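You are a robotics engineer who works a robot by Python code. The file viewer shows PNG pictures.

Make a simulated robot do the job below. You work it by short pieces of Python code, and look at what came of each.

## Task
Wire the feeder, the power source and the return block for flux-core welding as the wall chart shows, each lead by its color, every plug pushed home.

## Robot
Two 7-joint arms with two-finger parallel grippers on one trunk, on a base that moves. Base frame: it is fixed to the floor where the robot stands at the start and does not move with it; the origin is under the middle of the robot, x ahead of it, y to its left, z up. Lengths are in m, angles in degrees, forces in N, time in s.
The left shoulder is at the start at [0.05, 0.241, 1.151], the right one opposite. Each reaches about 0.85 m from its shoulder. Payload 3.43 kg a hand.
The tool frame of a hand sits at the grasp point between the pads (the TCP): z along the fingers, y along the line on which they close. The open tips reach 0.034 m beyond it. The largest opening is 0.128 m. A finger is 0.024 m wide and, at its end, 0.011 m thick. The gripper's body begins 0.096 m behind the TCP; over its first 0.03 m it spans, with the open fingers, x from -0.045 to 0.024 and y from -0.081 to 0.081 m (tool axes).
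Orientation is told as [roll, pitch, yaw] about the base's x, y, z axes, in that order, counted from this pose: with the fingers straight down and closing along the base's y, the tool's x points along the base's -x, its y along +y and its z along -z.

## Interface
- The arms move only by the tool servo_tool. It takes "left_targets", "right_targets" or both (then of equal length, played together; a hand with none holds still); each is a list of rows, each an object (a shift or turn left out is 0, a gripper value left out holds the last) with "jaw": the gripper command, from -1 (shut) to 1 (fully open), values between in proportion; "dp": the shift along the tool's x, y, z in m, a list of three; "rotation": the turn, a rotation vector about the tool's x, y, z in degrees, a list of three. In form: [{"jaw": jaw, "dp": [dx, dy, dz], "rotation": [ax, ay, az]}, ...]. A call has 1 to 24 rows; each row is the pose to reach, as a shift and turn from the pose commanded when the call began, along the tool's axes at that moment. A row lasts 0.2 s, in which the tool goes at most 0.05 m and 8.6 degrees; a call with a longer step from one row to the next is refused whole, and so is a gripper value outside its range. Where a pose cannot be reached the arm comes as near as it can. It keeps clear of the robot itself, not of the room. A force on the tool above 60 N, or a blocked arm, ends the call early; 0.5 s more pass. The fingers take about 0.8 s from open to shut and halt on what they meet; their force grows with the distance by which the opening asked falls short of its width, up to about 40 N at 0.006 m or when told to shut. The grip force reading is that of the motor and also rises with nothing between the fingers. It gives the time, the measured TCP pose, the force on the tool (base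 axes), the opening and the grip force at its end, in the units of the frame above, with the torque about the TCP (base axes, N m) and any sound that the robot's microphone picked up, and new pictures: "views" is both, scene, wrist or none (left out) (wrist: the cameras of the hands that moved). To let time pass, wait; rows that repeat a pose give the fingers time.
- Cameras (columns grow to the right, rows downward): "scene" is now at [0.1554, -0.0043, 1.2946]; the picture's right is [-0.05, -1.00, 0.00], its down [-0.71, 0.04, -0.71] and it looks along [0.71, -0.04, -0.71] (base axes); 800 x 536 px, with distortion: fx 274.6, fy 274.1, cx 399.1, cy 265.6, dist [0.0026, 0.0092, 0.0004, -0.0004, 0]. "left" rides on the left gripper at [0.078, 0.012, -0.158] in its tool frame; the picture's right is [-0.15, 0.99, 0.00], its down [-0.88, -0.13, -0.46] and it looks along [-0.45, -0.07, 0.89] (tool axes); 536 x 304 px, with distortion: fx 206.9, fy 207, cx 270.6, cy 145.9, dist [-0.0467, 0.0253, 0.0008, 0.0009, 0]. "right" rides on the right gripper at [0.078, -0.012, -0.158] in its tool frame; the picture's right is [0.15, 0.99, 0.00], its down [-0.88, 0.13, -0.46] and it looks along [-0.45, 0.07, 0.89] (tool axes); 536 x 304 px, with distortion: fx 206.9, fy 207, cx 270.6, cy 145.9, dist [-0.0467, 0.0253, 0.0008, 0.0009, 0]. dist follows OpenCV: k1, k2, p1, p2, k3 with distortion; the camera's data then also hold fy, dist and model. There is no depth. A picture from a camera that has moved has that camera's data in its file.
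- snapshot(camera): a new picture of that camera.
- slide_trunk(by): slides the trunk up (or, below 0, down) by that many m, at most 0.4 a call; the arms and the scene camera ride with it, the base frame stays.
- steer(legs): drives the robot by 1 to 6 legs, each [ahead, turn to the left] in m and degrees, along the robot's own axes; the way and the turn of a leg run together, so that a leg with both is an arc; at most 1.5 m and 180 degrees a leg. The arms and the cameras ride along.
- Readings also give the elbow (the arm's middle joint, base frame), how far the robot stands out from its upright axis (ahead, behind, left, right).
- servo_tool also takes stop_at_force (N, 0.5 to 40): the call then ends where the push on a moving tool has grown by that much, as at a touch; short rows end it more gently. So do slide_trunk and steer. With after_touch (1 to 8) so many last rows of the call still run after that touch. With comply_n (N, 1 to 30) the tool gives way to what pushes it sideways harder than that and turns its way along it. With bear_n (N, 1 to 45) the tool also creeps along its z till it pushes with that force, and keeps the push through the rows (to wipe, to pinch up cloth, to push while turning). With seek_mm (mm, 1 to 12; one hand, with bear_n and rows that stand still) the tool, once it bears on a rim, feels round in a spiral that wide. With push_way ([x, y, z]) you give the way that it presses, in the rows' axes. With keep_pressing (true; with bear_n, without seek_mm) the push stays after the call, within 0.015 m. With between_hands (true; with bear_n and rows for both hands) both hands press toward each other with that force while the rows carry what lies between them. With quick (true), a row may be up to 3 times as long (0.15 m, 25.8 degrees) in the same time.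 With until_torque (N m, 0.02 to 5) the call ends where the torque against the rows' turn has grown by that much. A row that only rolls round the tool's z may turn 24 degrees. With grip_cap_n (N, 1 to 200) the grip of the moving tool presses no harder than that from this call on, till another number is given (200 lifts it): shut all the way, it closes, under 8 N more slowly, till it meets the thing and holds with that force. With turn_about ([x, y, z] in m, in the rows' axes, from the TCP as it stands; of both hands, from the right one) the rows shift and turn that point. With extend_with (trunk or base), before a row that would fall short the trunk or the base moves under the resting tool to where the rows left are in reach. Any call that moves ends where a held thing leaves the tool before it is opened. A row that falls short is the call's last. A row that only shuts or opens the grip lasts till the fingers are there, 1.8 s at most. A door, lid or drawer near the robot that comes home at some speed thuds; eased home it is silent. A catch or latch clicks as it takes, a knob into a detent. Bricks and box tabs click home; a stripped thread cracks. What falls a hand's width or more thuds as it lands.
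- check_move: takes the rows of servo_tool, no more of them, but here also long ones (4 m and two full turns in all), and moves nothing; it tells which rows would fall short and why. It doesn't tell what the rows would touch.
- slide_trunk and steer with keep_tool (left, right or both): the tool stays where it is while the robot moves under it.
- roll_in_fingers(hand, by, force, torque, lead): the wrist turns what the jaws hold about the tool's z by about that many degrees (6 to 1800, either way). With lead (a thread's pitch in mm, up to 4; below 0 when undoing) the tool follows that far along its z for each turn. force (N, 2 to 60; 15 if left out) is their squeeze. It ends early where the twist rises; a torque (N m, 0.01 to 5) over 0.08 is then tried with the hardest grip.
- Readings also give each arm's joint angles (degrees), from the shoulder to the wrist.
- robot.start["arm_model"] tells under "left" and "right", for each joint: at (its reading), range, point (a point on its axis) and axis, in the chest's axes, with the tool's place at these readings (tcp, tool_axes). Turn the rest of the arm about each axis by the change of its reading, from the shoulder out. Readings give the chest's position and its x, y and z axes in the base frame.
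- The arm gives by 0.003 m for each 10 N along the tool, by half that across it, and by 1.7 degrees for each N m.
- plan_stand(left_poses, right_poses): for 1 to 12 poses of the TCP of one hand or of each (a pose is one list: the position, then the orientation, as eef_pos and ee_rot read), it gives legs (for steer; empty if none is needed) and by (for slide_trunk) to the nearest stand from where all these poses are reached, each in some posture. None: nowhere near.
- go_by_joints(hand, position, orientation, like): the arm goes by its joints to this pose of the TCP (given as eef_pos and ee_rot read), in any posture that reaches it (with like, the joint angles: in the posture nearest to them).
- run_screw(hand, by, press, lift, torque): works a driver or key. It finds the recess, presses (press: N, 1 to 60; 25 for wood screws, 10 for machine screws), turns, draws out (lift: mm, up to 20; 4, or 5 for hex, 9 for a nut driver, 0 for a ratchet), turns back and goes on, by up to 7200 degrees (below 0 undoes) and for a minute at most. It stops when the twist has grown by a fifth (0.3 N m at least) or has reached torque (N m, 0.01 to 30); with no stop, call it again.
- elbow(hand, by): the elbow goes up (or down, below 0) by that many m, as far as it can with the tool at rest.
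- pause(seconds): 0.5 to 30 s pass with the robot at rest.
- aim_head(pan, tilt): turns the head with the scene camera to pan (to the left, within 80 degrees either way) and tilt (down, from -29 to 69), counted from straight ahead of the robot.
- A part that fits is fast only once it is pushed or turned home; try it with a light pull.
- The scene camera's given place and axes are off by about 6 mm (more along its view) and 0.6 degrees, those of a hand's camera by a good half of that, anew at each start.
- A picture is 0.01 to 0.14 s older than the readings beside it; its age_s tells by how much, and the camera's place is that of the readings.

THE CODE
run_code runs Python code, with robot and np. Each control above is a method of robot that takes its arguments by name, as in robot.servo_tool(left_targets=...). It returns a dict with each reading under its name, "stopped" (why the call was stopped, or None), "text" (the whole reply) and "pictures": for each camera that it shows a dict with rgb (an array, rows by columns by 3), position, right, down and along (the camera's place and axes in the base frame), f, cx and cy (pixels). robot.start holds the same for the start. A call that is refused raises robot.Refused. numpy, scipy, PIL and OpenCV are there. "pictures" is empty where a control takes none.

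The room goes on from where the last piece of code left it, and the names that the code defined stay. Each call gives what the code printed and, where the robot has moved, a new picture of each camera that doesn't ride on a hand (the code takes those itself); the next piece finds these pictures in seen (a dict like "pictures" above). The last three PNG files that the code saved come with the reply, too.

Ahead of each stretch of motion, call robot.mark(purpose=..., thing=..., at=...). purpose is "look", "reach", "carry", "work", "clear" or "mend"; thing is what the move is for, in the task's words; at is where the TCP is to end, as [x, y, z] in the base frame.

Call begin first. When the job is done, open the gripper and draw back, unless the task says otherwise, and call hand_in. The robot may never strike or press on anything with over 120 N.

Request:
begin()

```text
The code runs in /workdir/runs/start0.
clock: 0.0
left_eef_pos: [0.3631, 0.082, 1.1779]
left_ee_rot: [0.1, 0.1, 0.0]
left_ft_force: [-0.5, -0.8, 0.6]
left_moment: [0.05, 0.0, 0.0]
left_width: 0.128
left_gripper_force: 0.0
left_joint angles: [114.5, 23.0, -70.0, 95.5, -62.0, 115.2, -97.0]
left_elbow: [0.3129, 0.3438, 1.2786]
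right_eef_pos: [0.3659, -0.2438, 1.1829]
right_ee_rot: [0.0, 0.1, 0.1]
right_ft_force: [0.5, -0.4, 0.3]
right_moment: [0.0, -0.01, -0.01]
right_width: 0.1281
right_gripper_force: 0.1
right_joint angles: [-20.4, 137.0, 50.2, 102.1, 137.0, -96.8, 44.3]
right_elbow: [0.1444, -0.4438, 1.3707]
trunk travel left (down, up): [-0.322, 0.079]
robot x, y, heading: [0.0024, 0.0014, -0.0]
stands out: [0.414, 0.28, 0.411, 0.516]
chest position: [-0.0012, 0.0002, 1.1512]
chest axes: [[1.0, 0.0, 0.0], [0.0, 1.0, 0.0], [0.0, 0.0, 1.0]]
head pan, tilt: [-2.9, 44.9]
at 0 s; pictures: scene
```

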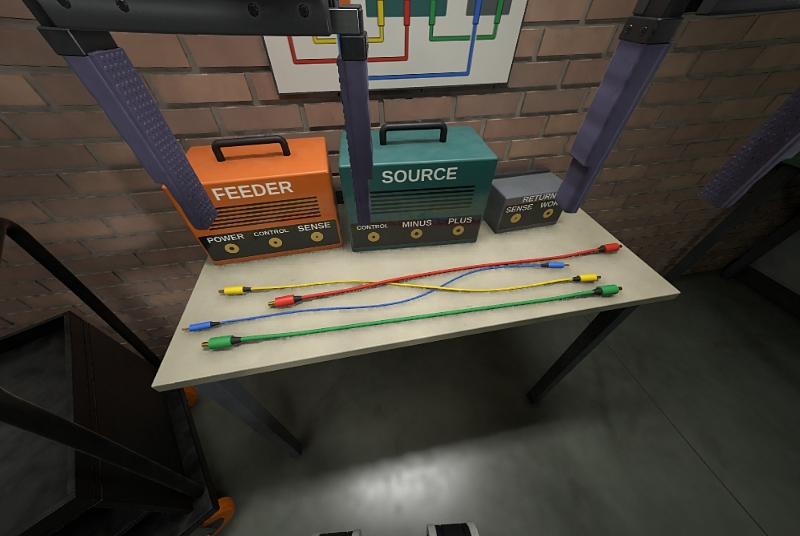

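```python
from PIL import Image
import cv2, json
print(robot.start.keys())
print(robot.start["arm_model"])
def save(p,name,scale=1,crop=None):
    im=Image.fromarray(p['rgb'])
    if crop: im=im.crop(crop)
    if scale!=1: im=im.resize((int(im.width*scale),int(im.height*scale)),Image.LANCZOS)
    im.save(name)
S0=robot.snapshot(camera='scene')['pictures']['scene']
L0=robot.snapshot(camera='left')['pictures']['left']
R0=robot.snapshot(camera='right')['pictures']['right']
for p in (S0,L0,R0): print({k:v for k,v in p.items() if k!='rgb'})
save(S0,'s.png',2.6,(140,0,700,400)); save(L0,'l.png',2); save(R0,'r.png',2)
```

```text
dict_keys(['stopped', 'text', 'clock', 'left_eef_pos', 'left_ee_rot', 'left_ft_force', 'left_moment', 'left_width', 'left_gripper_force', 'left_joint angles', 'left_elbow', 'right_eef_pos', 'right_ee_rot', 'right_ft_force', 'right_moment', 'right_width', 'right_gripper_force', 'right_joint angles', 'right_elbow', 'trunk travel left (down, up)', 'robot x, y, heading', 'stands out', 'chest position', 'chest axes', 'head pan, tilt', 'pictures', 'arm_model'])
{'left': {'at': [114.55, 22.98, -70.03, 95.5, -62.01, 115.16, -97.03], 'range': [[-66.0, 170.0], [-23.0, 147.0], [-147.0, 147.0], [2.0, 144.0], [-164.0, 164.0], [-115.0, 115.0], [-172.0, 172.0]], 'point': [[0.05, 0.1768, 0.0], [0.05, 0.2412, 0.0], [0.1279, 0.2775, 0.0356], [0.3134, 0.3449, 0.1278], [0.3411, 0.2647, 0.1771], [0.3637, 0.0814, 0.2637], [0.3637, 0.0814, 0.2087]], 'axis': [[0.0, -1.0, 0.0], [-0.4155, 0.0, 0.9096], [-0.8374, -0.3904, -0.3825], [0.5118, -0.3145, -0.7995], [-0.1107, 0.8987, -0.4244], [0.9925, 0.1223, 0.0002], [-0.0001, -0.0009, 1.0]], 'slides': [False, False, False, False, False, False, False], 'tcp': [0.3637, 0.0816, 0.0277], 'tool_axes': [[-1.0, 0.0001, -0.0001], [0.0001,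 1.0, 0.0009], [0.0001, 0.0009, -1.0]]}, 'right': {'at': [-20.37, 136.97, 50.22, 102.08, 137.0, -96.83, 44.27], 'range': [[-66.0, 170.0], [-23.0, 147.0], [-147.0, 147.0], [2.0, 144.0], [-164.0, 164.0], [-115.0, 115.0], [-172.0, 172.0]], 'point': [[0.05, -0.1767, 0.0], [0.05, -0.2411, 0.0], [0.0737, -0.3046, 0.0637], [0.1445, -0.4415, 0.2178], [0.2211, -0.386, 0.2438], [0.3663, -0.2448, 0.2682], [0.3664, -0.2448, 0.2132]], 'axis': [[0.0, -1.0, 0.0], [-0.9375, 0.0, 0.348], [0.2544, -0.6824, 0.6853], [-0.5685, 0.4677, 0.6768], [0.7118, 0.6921, 0.1196], [0.6971, -0.717, 0.0005], [0.0008, 0.0001, -1.0]], 'slides': [False, False, False, False, False, False, False], 'tcp': [0.3665, -0.2448, 0.0322], 'tool_axes': [[-1.0, 0.0014, -0.0008], [0.0014, 1.0, 0.0002], [0.0008, 0.0001, -1.0]]}}
{'position': array([ 0.1554, -0.0043,  1.2946]), 'right': array([-0.0504, -0.9987,  0.    ]), 'down': array([-0.7056,  0.0356, -0.7077]), 'along': array([ 0.7068, -0.0357, -0.7065]), 'f': 274.6, 'cx': 399.1, 'cy': 265.6, 'fy': 274.1, 'dist': array([ 0.0026,  0.0092,  0.0004, -0.0004,  0.    ]), 'model': 'radial', 'age_s': 0.04}
{'position': array([0.2858, 0.0928, 1.3366]), 'right': array([1.459e-01, 9.893e-01, 2.000e-04]), 'down': array([ 0.8812, -0.13  ,  0.4546]), 'along': array([ 0.4498, -0.0662, -0.8907]), 'f': 206.9, 'cx': 270.6, 'cy': 145.9, 'fy': 207.0, 'dist': array([-0.0467,  0.0253,  0.0008,  0.0009,  0.    ]), 'model': 'radial', 'age_s': 0.031}
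{'position': array([ 0.2882, -0.2564,  1.3405]), 'right': array([-0.1442,  0.9895,  0.0012]), 'down': array([0.8803, 0.1277, 0.4569]), 'along': array([ 0.4519,  0.0669, -0.8895]), 'f': 206.9, 'cx': 270.6, 'cy': 145.9, 'fy': 207.0, 'dist': array([-0.0467,  0.0253,  0.0008,  0.0009,  0.    ]), 'model': 'radial', 'age_s': 0.031}
at 0 s; pictures: s.png, l.png, r.png
```

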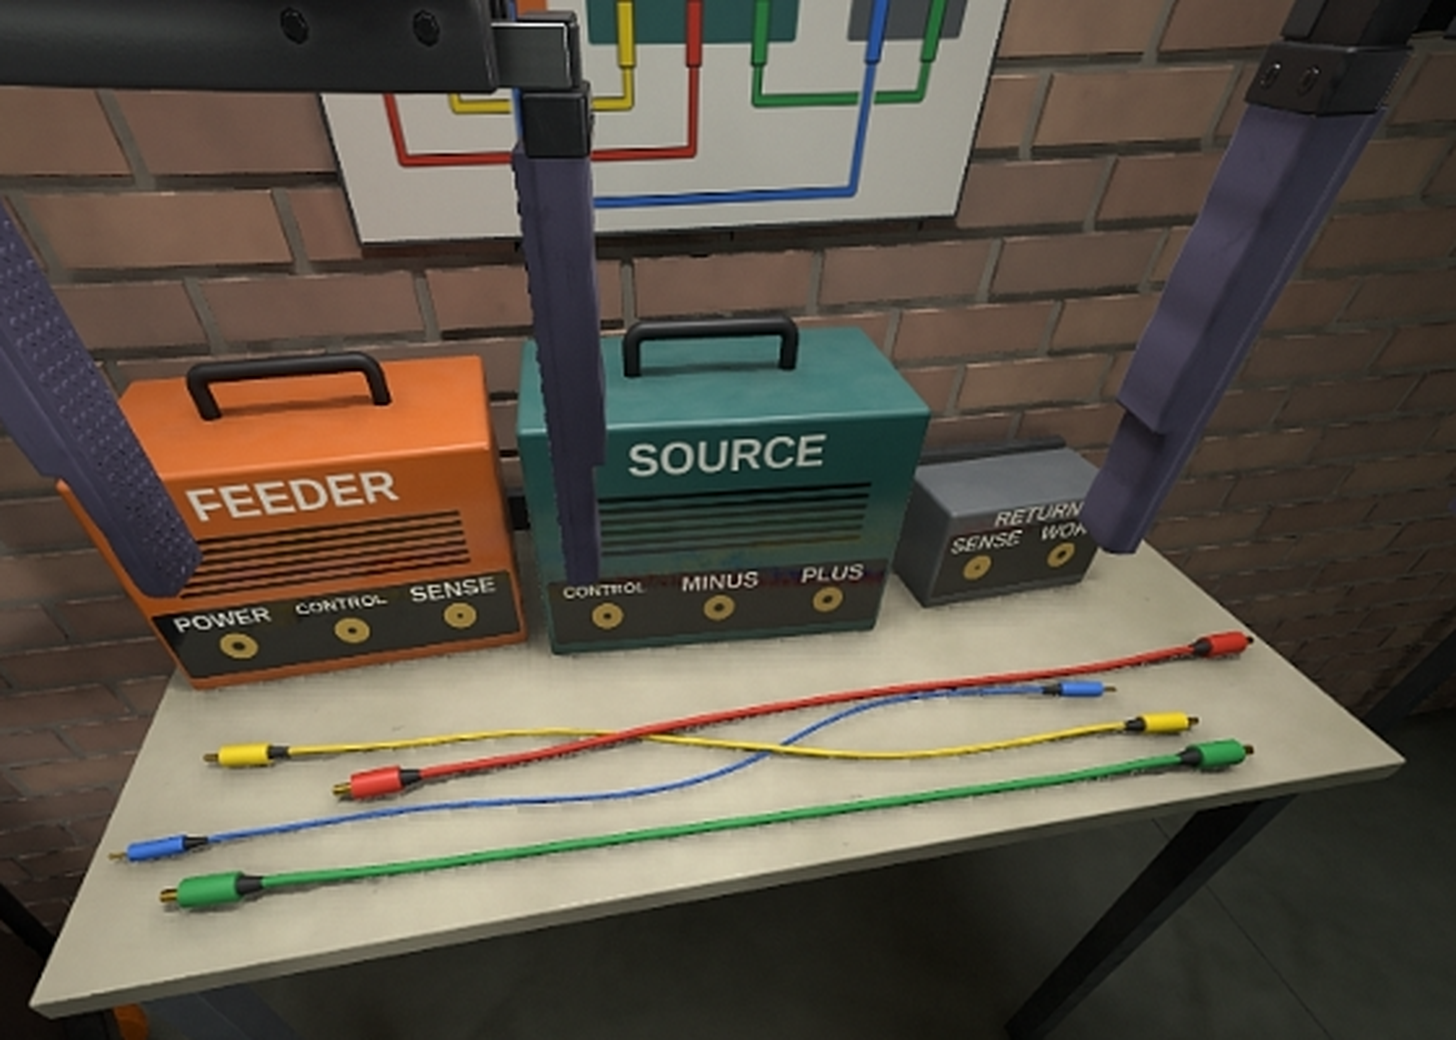

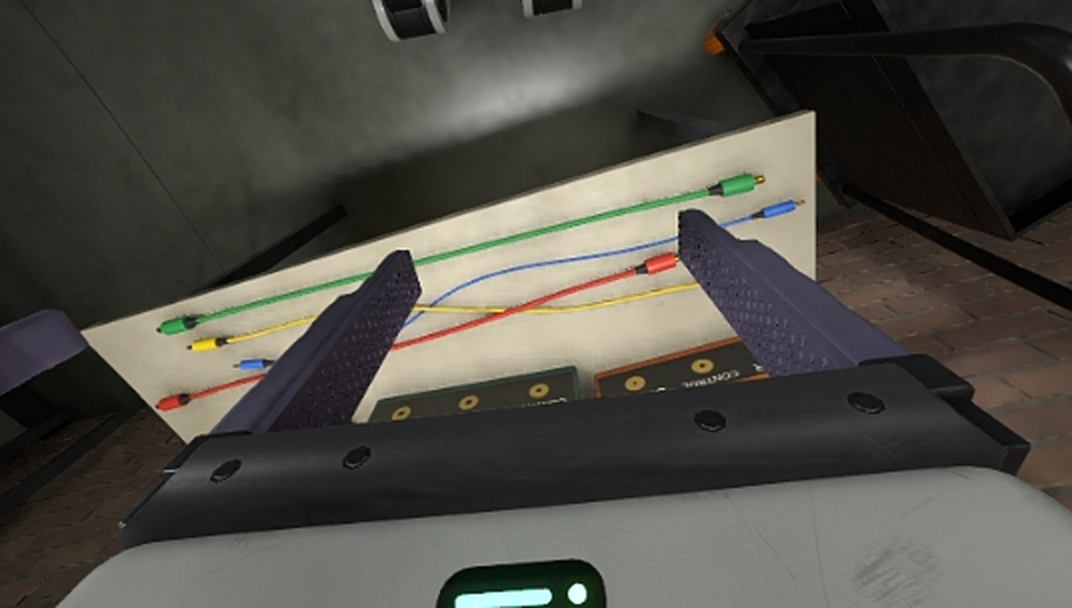

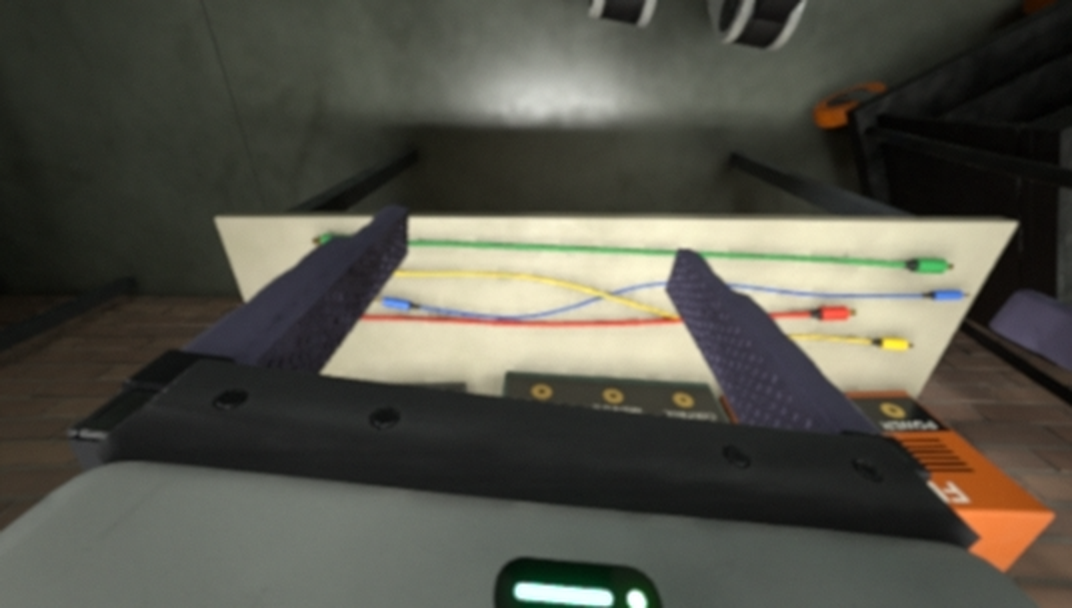

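```python
robot.mark(purpose="look", thing="wall chart", at=list(robot.start['left_eef_pos']))
r=robot.aim_head(pan=-3, tilt=8)
print(r['text'])
S1=r['pictures']['scene']
print({k:v for k,v in S1.items() if k!='rgb'})
save(S1,'s.png',3,(200,40,600,340))
```

```text
clock: 1.4
left_eef_pos: [0.3631, 0.082, 1.1779]
left_ee_rot: [0.0, 0.1, 0.0]
left_ft_force: [0.3, -0.5, 0.9]
left_moment: [-0.01, 0.01, -0.01]
left_width: 0.128
left_gripper_force: 0.1
left_joint angles: [114.5, 23.0, -70.0, 95.5, -62.0, 115.2, -97.0]
left_elbow: [0.3129, 0.3438, 1.2786]
right_eef_pos: [0.3659, -0.2438, 1.1829]
right_ee_rot: [0.0, 0.0, 0.1]
right_ft_force: [-0.6, -0.4, 0.2]
right_moment: [-0.04, 0.0, -0.01]
right_width: 0.1281
right_gripper_force: 0.1
right_joint angles: [-20.4, 137.0, 50.2, 102.1, 137.0, -96.8, 44.3]
right_elbow: [0.1444, -0.4438, 1.3707]
trunk travel left (down, up): [-0.322, 0.079]
robot x, y, heading: [0.0024, 0.0014, -0.0]
stands out: [0.414, 0.28, 0.411, 0.516]
chest position: [-0.0012, 0.0002, 1.1512]
chest axes: [[1.0, 0.0, 0.0], [0.0, 1.0, 0.0], [0.0, 0.0, 1.0]]
head pan, tilt: [-3.1, 8.0]
{'position': array([ 0.1683, -0.0053,  1.3561]), 'right': array([-0.0539, -0.9985,  0.    ]), 'down': array([-0.139 ,  0.0075, -0.9903]), 'along': array([ 0.9888, -0.0534, -0.1392]), 'f': 274.6, 'cx': 399.1, 'cy': 265.6, 'fy': 274.1, 'dist': array([ 0.0026,  0.0092,  0.0004, -0.0004,  0.    ]), 'model': 'radial', 'age_s': 0.034}
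at 1 s; pictures: scene, s.png
```

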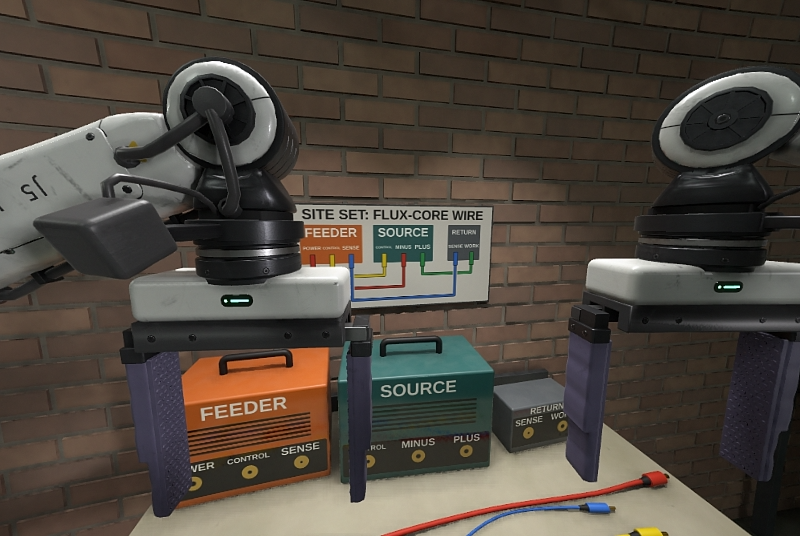

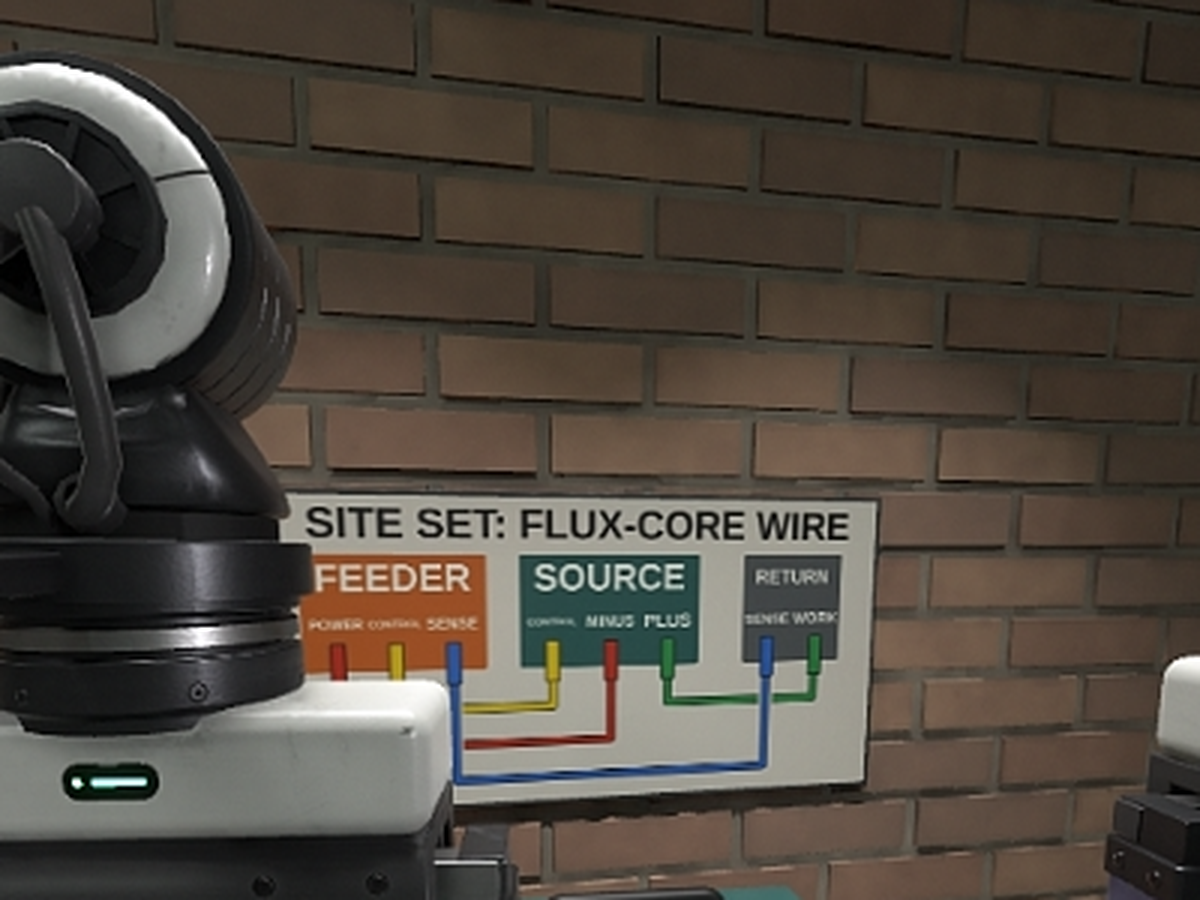

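```python
from scipy.spatial.transform import Rotation as Rot
np.set_printoptions(precision=4,suppress=True)
def KD(p): return np.array([[p['f'],0,p['cx']],[0,p.get('fy',p['f']),p['cy']],[0,0,1.]]),np.array(p['dist'],float)
def Rc(p): return np.stack([p['right'],p['down'],p['along']],1)
def ray(p,uv):
    K,D=KD(p); n=cv2.undistortPoints(np.array([[uv]],float),K,D)[0,0]
    d=Rc(p)@np.array([n[0],n[1],1]); return np.array(p['position']),d/np.linalg.norm(d)
def proj(p,X):
    K,D=KD(p); X=np.atleast_2d(X); c=(X-np.array(p['position']))@Rc(p)
    return cv2.projectPoints(c.astype(float),np.zeros(3),np.zeros(3),K,D)[0][:,0].squeeze()
def tri(obs):
    A=np.zeros((3,3));b=np.zeros(3)
    for p,uv in obs:
        o,d=ray(p,uv);M=np.eye(3)-np.outer(d,d);A+=M;b+=M@o
    X=np.linalg.solve(A,b)
    return X,[np.round(proj(p,X)-uv,1) for p,uv in obs]
def onz(p,uv,z):
    o,d=ray(p,uv);return o+d*(z-o[2])/d[2]
def blobs(p,lo,hi,amin=8,amax=1e9):
    h=cv2.cvtColor(p['rgb'],cv2.COLOR_RGB2HSV);m=cv2.inRange(h,np.array(lo),np.array(hi))
    n,l,s,c=cv2.connectedComponentsWithStats(m)
    return [(np.round(c[i],1).tolist(),s[i,2:].tolist()) for i in range(1,n) if amin<=s[i,4]<=amax]
for nm,p in dict(S0=S0,S1=S1,L0=L0,R0=R0).items():
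    print(nm,blobs(p,(17,95,100),(28,190,230),15,300))
def zoom(p,box,s,name,pts=None):
    x0,y0,x1,y1=box
    im=cv2.resize(p['rgb'][y0:y1,x0:x1],None,fx=s,fy=s,interpolation=cv2.INTER_CUBIC).copy()
    st=10 if (x1-x0)<=200 else 20 if (x1-x0)<=400 else 50
    for x in range(-(-x0//st)*st,x1,st):
        X=int((x-x0+.5)*s);cv2.line(im,(X,0),(X,8),(255,0,255),1);cv2.putText(im,str(x),(X-12,20),0,.38,(255,0,255),1)
    for y in range(-(-y0//st)*st,y1,st):
        Y=int((y-y0+.5)*s);cv2.line(im,(0,Y),(8,Y),(255,0,255),1);cv2.putText(im,str(y),(10,Y+4),0,.38,(255,0,255),1)
    if pts is not None:
        for q in np.atleast_2d(pts): cv2.drawMarker(im,(int((q[0]-x0+.5)*s),int((q[1]-y0+.5)*s)),(0,255,255),cv2.MARKER_CROSS,9,1)
    if name: Image.fromarray(im).save(name)
    return im
zoom(S0,(145,220,345,400),6,'a.png');zoom(S0,(490,180,690,320),6,'b.png');zoom(S0,(340,200,520,330),7,'c.png');
```

```text
S0 [([380.3, 13.6], [7, 24, 61]), ([377.8, 35.7], [17, 16, 81]), ([323.0, 40.2], [23, 8, 76]), ([547.7, 212.7], [10, 9, 47]), ([515.4, 217.6], [10, 8, 56]), ([458.0, 229.9], [11, 9, 62]), ([416.0, 233.1], [11, 9, 69]), ([316.5, 236.1], [12, 9, 86]), ([373.1, 236.2], [11, 10, 77]), ([274.9, 241.9], [13, 9, 90]), ([231.5, 248.0], [14, 9, 90]), ([587.1, 274.9], [19, 8, 44]), ([410.4, 285.0], [52, 7, 132]), ([229.6, 288.4], [26, 11, 68]), ([449.0, 287.7], [28, 3, 33]), ([270.3, 302.8], [6, 5, 19])]
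S1 [([132.6, 143.8], [8, 6, 29]), ([332.0, 261.3], [5, 12, 23]), ([374.1, 270.9], [32, 24, 148]), ([561.9, 425.4], [9, 10, 61]), ([527.8, 432.2], [10, 11, 81]), ([465.6, 450.5], [12, 12, 94]), ([418.0, 455.6], [13, 12, 105]), ([370.5, 460.3], [8, 12, 69]), ([300.9, 461.4], [15, 12, 136]), ([249.4, 471.5], [16, 14, 156]), ([196.0, 483.2], [12, 14, 99]), ([647.9, 528.6], [29, 9, 52]), ([623.4, 534.4], [14, 3, 28])]
L0 [([307.6, 149.3], [88, 16, 242]), ([229.9, 154.0], [46, 5, 123]), ([134.5, 164.6], [45, 14, 139]), ([101.1, 173.7], [16, 6, 30]), ([350.9, 182.6], [11, 6, 52]), ([317.1, 191.1], [10, 7, 53]), ([268.9, 194.8], [9, 7, 46]), ([233.8, 200.9], [9, 7, 39]), ([200.3, 206.0], [9, 7, 32])]
R0 [([210.5, 136.0], [34, 3, 46]), ([248.1, 136.7], [25, 3, 35]), ([330.3, 156.1], [15, 6, 37]), ([416.8, 168.7], [41, 5, 98]), ([445.8, 170.0], [17, 7, 45]), ([270.6, 195.4], [10, 8, 57]), ([306.1, 197.7], [11, 8, 60]), ([341.2, 199.6], [11, 8, 62]), ([445.8, 204.8], [13, 8, 69])]
at 1 s; pictures: a.png, b.png, c.png
```

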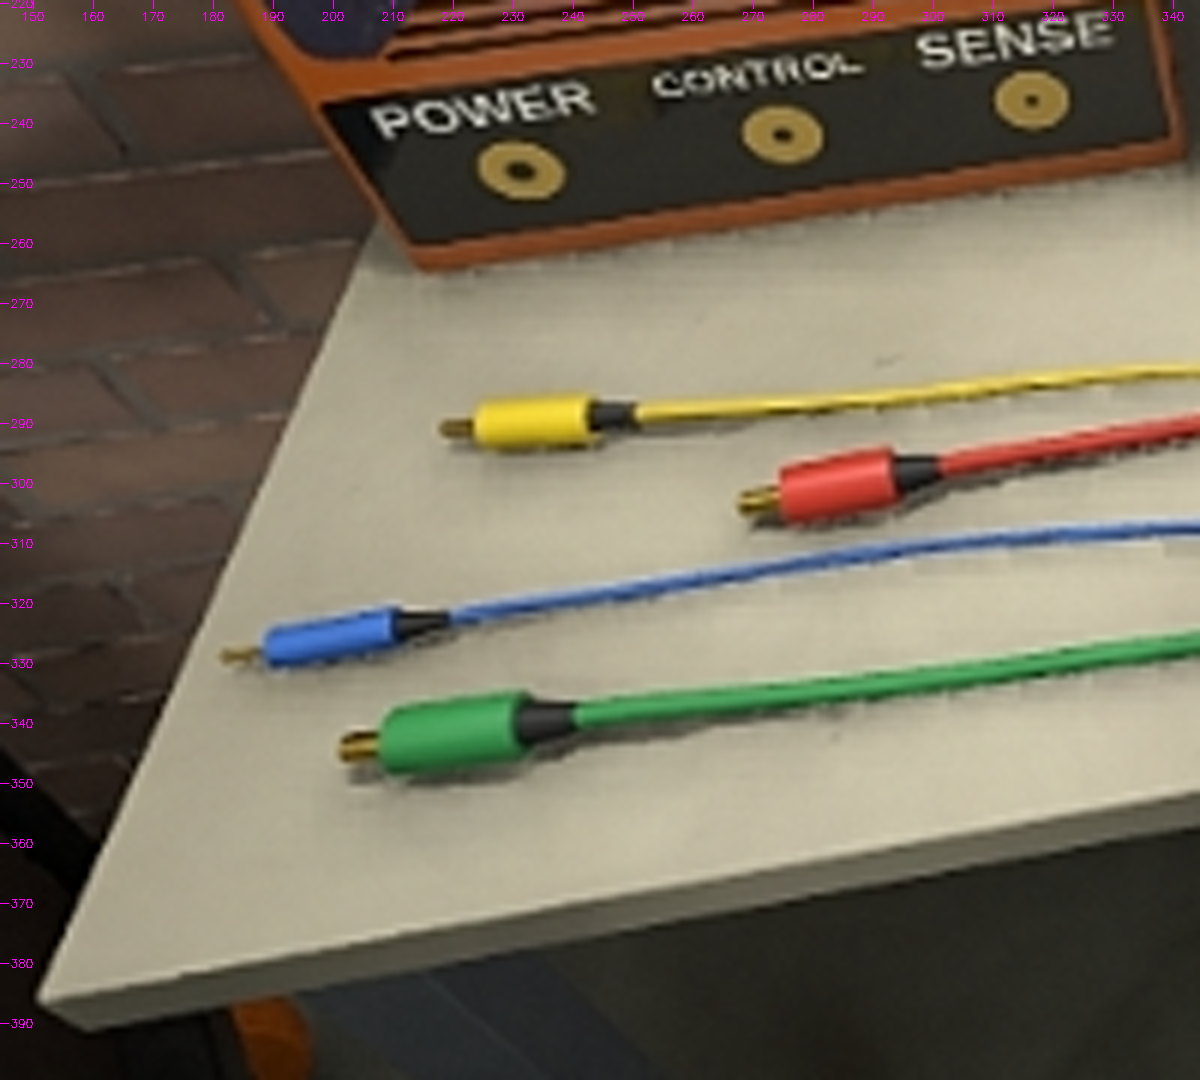

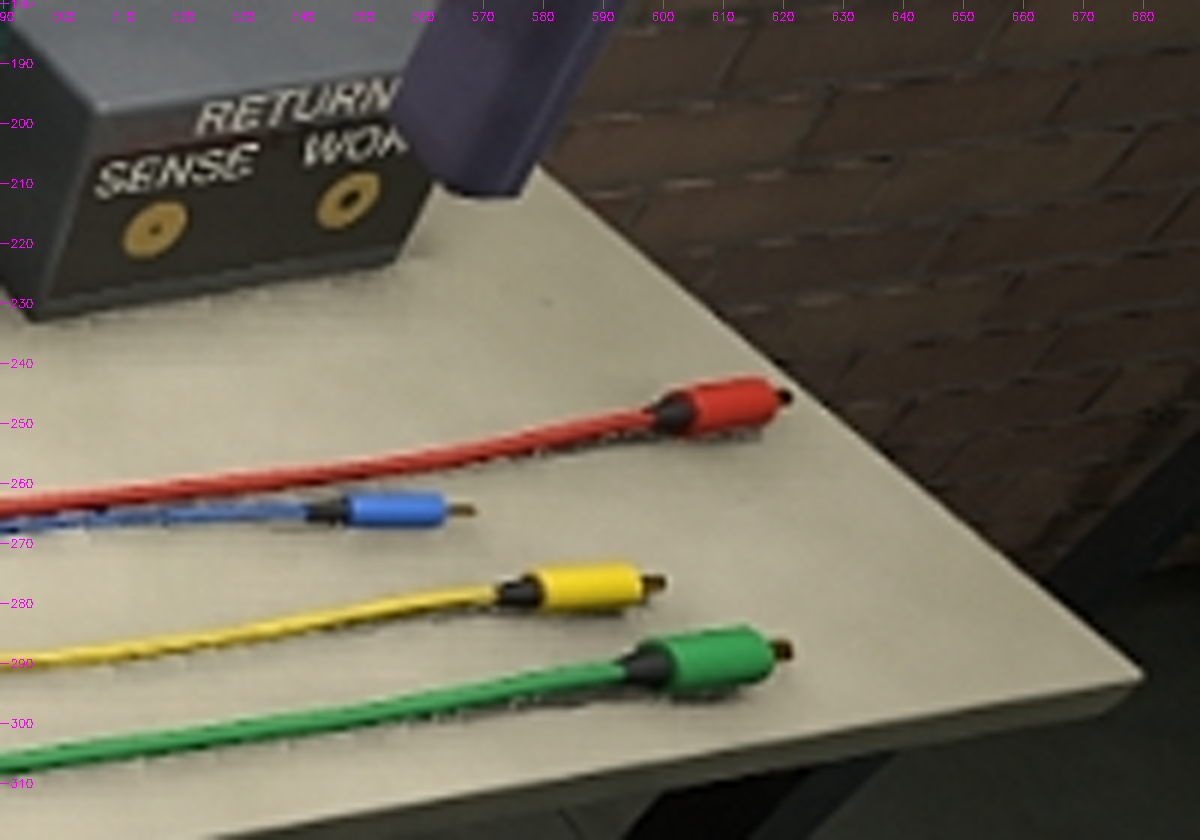

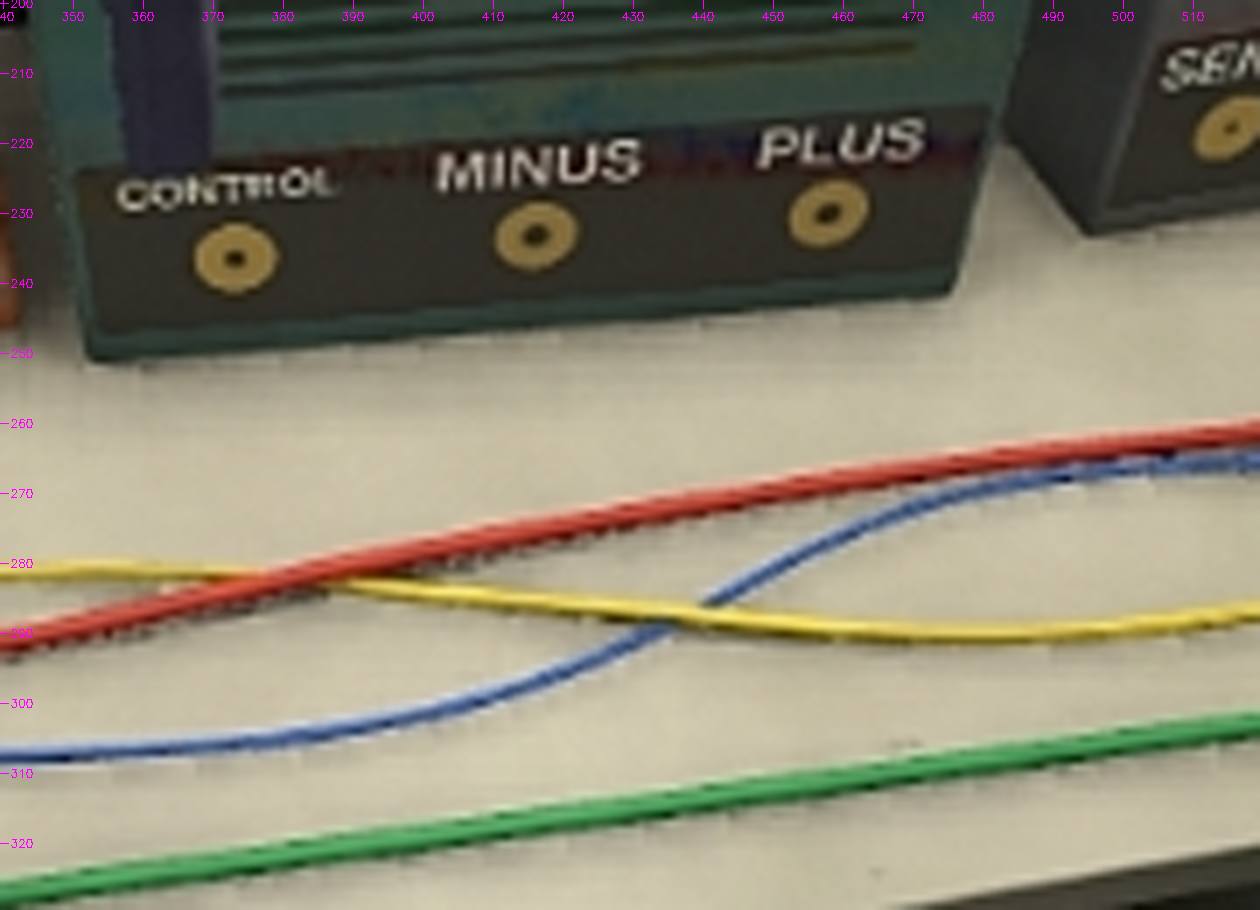

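```python
zoom(L0,(290,45,420,200),7,'a.png');zoom(L0,(30,145,160,220),8,'b.png');zoom(R0,(390,100,520,215),8,'c.png');
sock_obs={
'FP':[(S0,(231.3,248.0)),(R0,(445.8,204.8))],
'FC':[(S0,(274.9,241.8)),(S1,(249.4,471.5)),(L0,(350.9,182.6))],
'FS':[(S0,(316.3,236.1)),(S1,(300.9,461.4)),(L0,(317.1,191.1))],
'SC':[(S0,(373.1,236.2)),(L0,(268.9,194.8)),(R0,(341.2,199.6))],
'SM':[(S0,(416.0,233.1)),(S1,(418,455.6)),(L0,(233.8,200.9)),(R0,(306.1,197.7))],
'SP':[(S0,(458.0,229.9)),(S1,(465.6,450.5)),(L0,(200.3,206)),(R0,(270.6,195.4))],
'RS':[(S0,(515.4,217.6)),(S1,(527.8,432.2))],
'RW':[(S0,(547.7,212.7)),(S1,(561.9,425.4))]}
for k,o in sock_obs.items(): print(k,*tri(o))
```

```text
FP [0.6701 0.3701 0.8528] [array([1.6, 2.2]), array([1.5, 1.8])]
FC [0.656  0.2572 0.887 ] [array([-0.3, -0.2]), array([-0.3,  1.1]), array([-0.2,  0.5])]
FS [0.6702 0.1648 0.8887] [array([-0.2, -0.3]), array([-0.4,  1.2]), array([-0.2,  0.6])]
SC [0.6942 0.0286 0.8536] [array([2.1, 2.9]), array([0.4, 0.8]), array([1.5, 1.7])]
SM [ 0.7037 -0.0798  0.8541] [array([1.8, 2.1]), array([1.8, 2.6]), array([0.9, 1.1]), array([1.8, 2.4])]
SP [ 0.7099 -0.1887  0.855 ] [array([1.6, 2.2]), array([2.5, 3. ]), array([0.7, 1.4]), array([1.8, 2.6])]
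RS [ 0.7634 -0.3536  0.8568] [array([0., 0.]), array([-0.,  0.])]
RW [ 0.7849 -0.4539  0.8547] [array([0., 0.]), array([-0.,  0.])]
at 1 s; pictures: a.png, b.png, c.png
```

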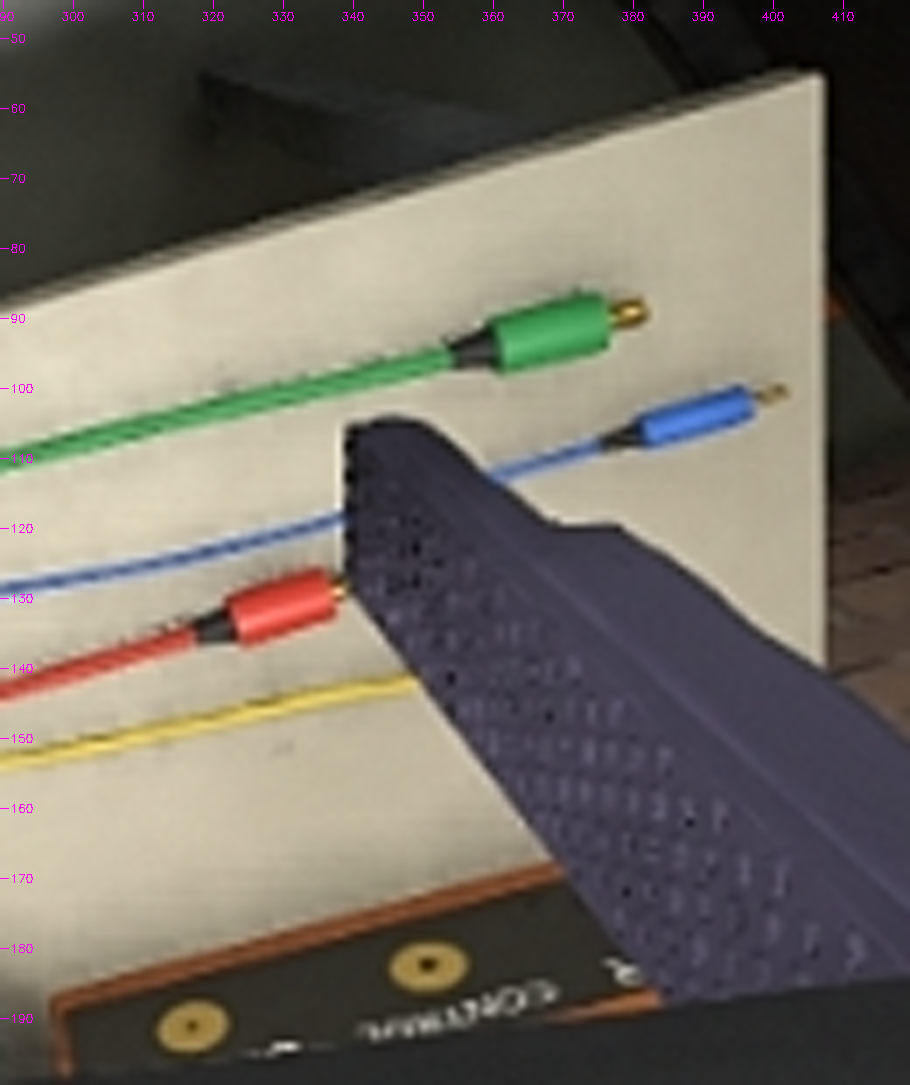

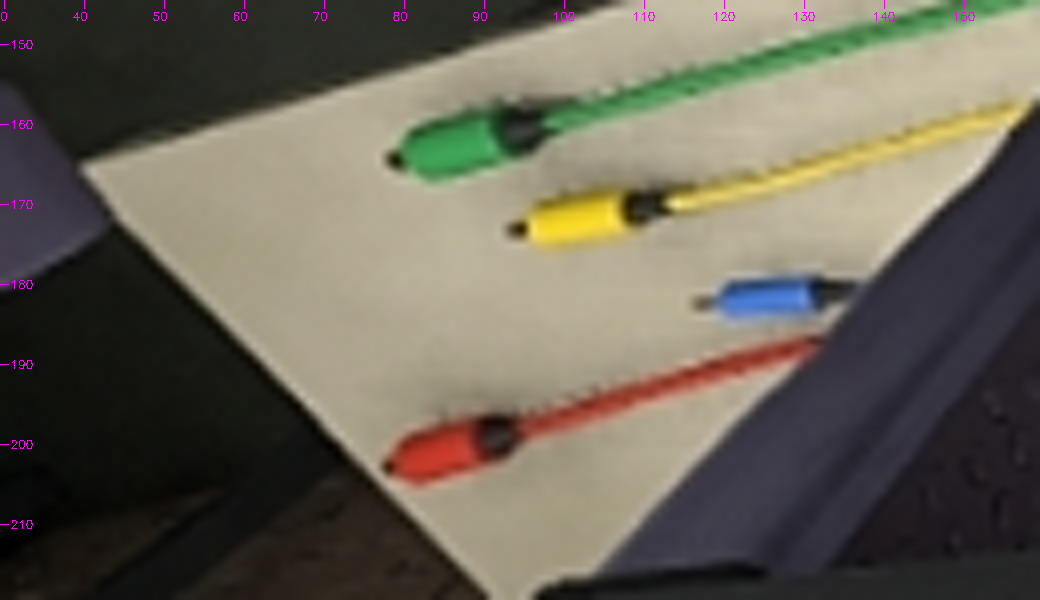

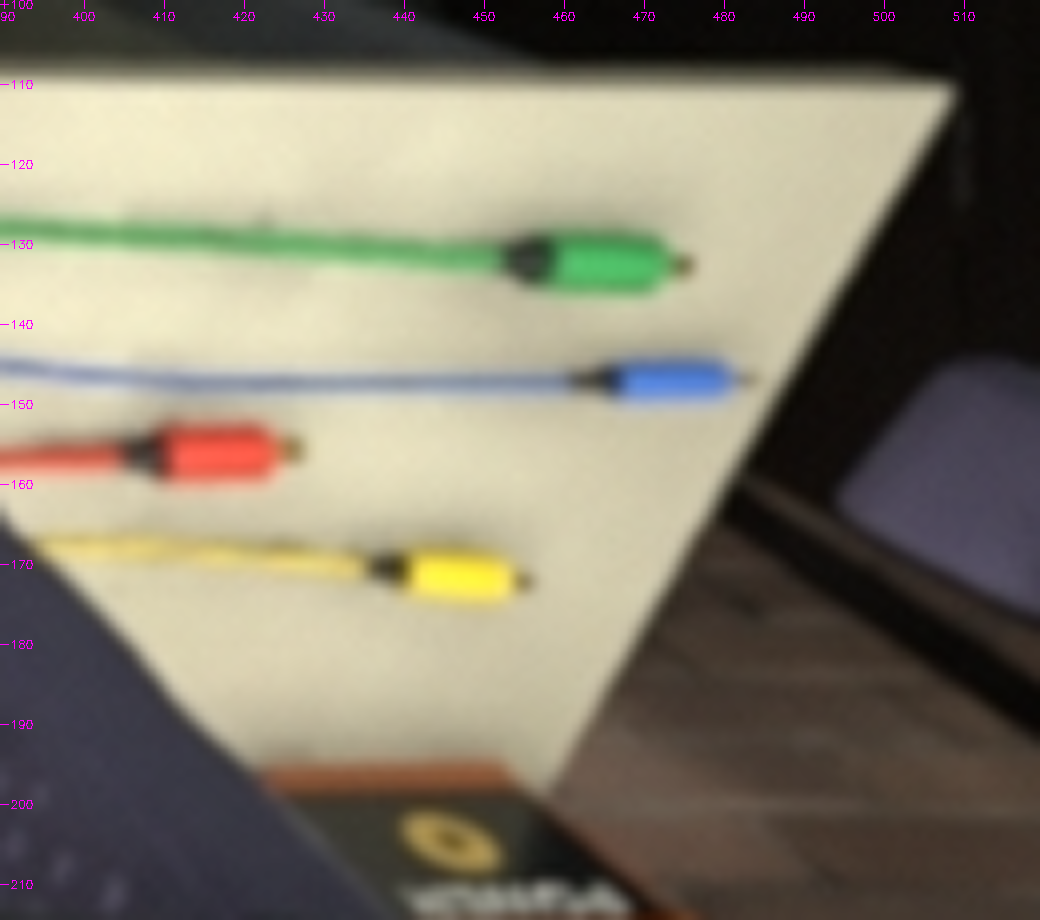

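```python
zoom(R0,(100,95,230,175),8,'a.png');zoom(S1,(540,380,800,536),5,'b.png');zoom(S1,(120,400,380,536),5,'c.png')
from scipy.optimize import least_squares
for p,c in ((S0,'scene'),(S1,'scene'),(L0,'left'),(R0,'right')): p['cam']=c
CAL={c:np.zeros(6) for c in('scene','left','right')}
def cor(p,cal=None):
    v=(cal or CAL)[p['cam']];R=Rc(p);q=dict(p)
    U,_,Vt=np.linalg.svd(R);R=U@Vt
    R2=R@Rot.from_rotvec(v[:3]).as_matrix()
    q['position']=np.array(p['position'])+R@v[3:];q['right'],q['down'],q['along']=R2.T
    return q
OBS={k:list(v) for k,v in sock_obs.items()}
OBS.update({
'tFL':[(S0,(150.7,386)),(L0,(407.3,55.5)),(R0,(509.5,110.3))],
'tFR':[(S0,(680,292)),(L0,(39.3,165))],
'gLt':[(S0,(201.3,344)),(L0,(382,88.7)),(R0,(475.3,132.6))],
'bLt':[(S0,(181.3,329)),(L0,(402,100.3)),(R0,(483.7,146.8))],
'rLt':[(S0,(267.7,303.5)),(R0,(426.7,155.6))],
'yLt':[(S0,(218.2,291)),(R0,(455.5,172.2))],
'gLb':[(S0,(240.3,338.7)),(L0,(353.7,95.6)),(R0,(452,131.7))],
'bLb':[(S0,(219.5,322.5)),(L0,(375.3,107.8)),(R0,(460.7,147))],
'rLb':[(S0,(301.3,297.2)),(L0,(317.2,135)),(R0,(404.7,156.3))],
'yLb':[(S0,(250.7,288.4)),(R0,(435.2,170.2))],
'gRt':[(S0,(621,287.8)),(L0,(78.3,164.5))],
'yRt':[(S0,(600,276.5)),(L0,(93.3,173.3))],
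'bRt':[(S0,(568.5,264.5)),(L0,(116,182.4))],
'rRt':[(S0,(621,245.4)),(L0,(78,202.7))],
'gRb':[(S0,(593,291.2)),(L0,(98,160))],
'yRb':[(S0,(572,278.6)),(L0,(113,169.8))],
'rRb':[(S0,(597.5,249)),(L0,(95,198))],
'fBR':[(S0,(341.7,245.7)),(L0,(296.7,187))],
'fBL':[(S0,(214,265)),(R0,(452,194.7))],
})
def BA(OBS,groups=(),extra=None,sig=0.5,verbose=True):
    keys=list(OBS);X0=np.array([tri([(cor(p),uv) for p,uv in OBS[k]])[0] for k in keys])
    cams=['scene','left','right']
    def un(x): return {c:x[6*i:6*i+6] for i,c in enumerate(cams)},dict(zip(keys,x[18:].reshape(-1,3)))
    def f(x):
        cal,P=un(x);r=[];cache={}
        for k in keys:
            for p,uv in OBS[k]:
                if id(p) not in cache: cache[id(p)]=cor(p,cal)
                r+=list((proj(cache[id(p)],P[k])-uv)/sig)
        for c in cams:
            s=1 if c=='scene' else .6
            r+=list(cal[c][:3]/np.radians(.45*s))+list(cal[c][3:]/(np.array([.004,.004,.007])*s))
        for g,sg in groups:
            z=np.array([P[k][2] for k in g]);r+=list((z-z.mean())/sg)
        if extra: r+=list(extra(cal,P))
        return np.array(r)
    s=least_squares(f,np.r_[np.concatenate([CAL[c] for c in cams]),X0.ravel()],loss='soft_l1',x_scale=0.01)
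    cal,P=un(s.x)
    if verbose:
        print('cost',s.cost)
        for c in cams: print(c,np.degrees(cal[c][:3]),cal[c][3:]*1000)
        for k in keys: print(k,P[k],np.round(max(np.linalg.norm(proj(cor(p,cal),P[k])-uv) for p,uv in OBS[k]),1))
    return cal,P
G=[(list(sock_obs),.001),(['tFL','tFR','fBR','fBL'],.002),(['gLt','gRt','rLt','rRt'],.002)]
cal,P=BA(OBS,G)
```

```text
cost 9.24686335385975
scene [-0.6581  0.1816 -0.0105] [5.427  1.5891 0.6999]
left [-0.0812 -0.1249 -0.0079] [-0.2741  0.4194  5.8007]
right [-0.2709  0.0624 -0.1324] [1.5796 0.8395 4.5112]
FP [0.667  0.365  0.8504] 0.2
FC [0.684  0.267  0.8504] 0.1
FS [0.7009 0.1689 0.8505] 0.1
SC [0.6936 0.0262 0.8505] 0.1
SM [ 0.7011 -0.0831  0.8503] 0.2
SP [ 0.7082 -0.1919  0.8504] 0.2
RS [ 0.7543 -0.3596  0.8504] 0.0
RW [ 0.7726 -0.4574  0.8504] 0.0
tFL [0.3633 0.4068 0.8048] 0.6
tFR [ 0.5171 -0.6655  0.8036] 0.6
gLt [0.4338 0.3505 0.8127] 0.3
bLt [0.4732 0.4086 0.8071] 0.3
rLt [0.5246 0.2525 0.812 ] 0.3
yLt [0.5687 0.3753 0.8086] 0.1
gLb [0.4393 0.2789 0.817 ] 0.1
bLb [0.4824 0.3379 0.8106] 0.4
rLb [0.5347 0.1828 0.8164] 0.2
yLb [0.5682 0.3019 0.8138] 0.1
gRt [ 0.5286 -0.5338  0.8128] 0.2
yRt [ 0.5657 -0.5076  0.8115] 0.1
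bRt [ 0.6087 -0.4535  0.8112] 0.2
rRt [ 0.6693 -0.6231  0.8126] 0.1
gRb [ 0.5225 -0.4661  0.8124] 0.1
yRb [ 0.5619 -0.4382  0.8122] 0.2
rRb [ 0.6566 -0.5518  0.8148] 0.0
fBR [0.714  0.1131 0.8043] 0.3
fBL [0.6588 0.4231 0.8032] 0.3
at 1 s; pictures: a.png, b.png, c.png
```

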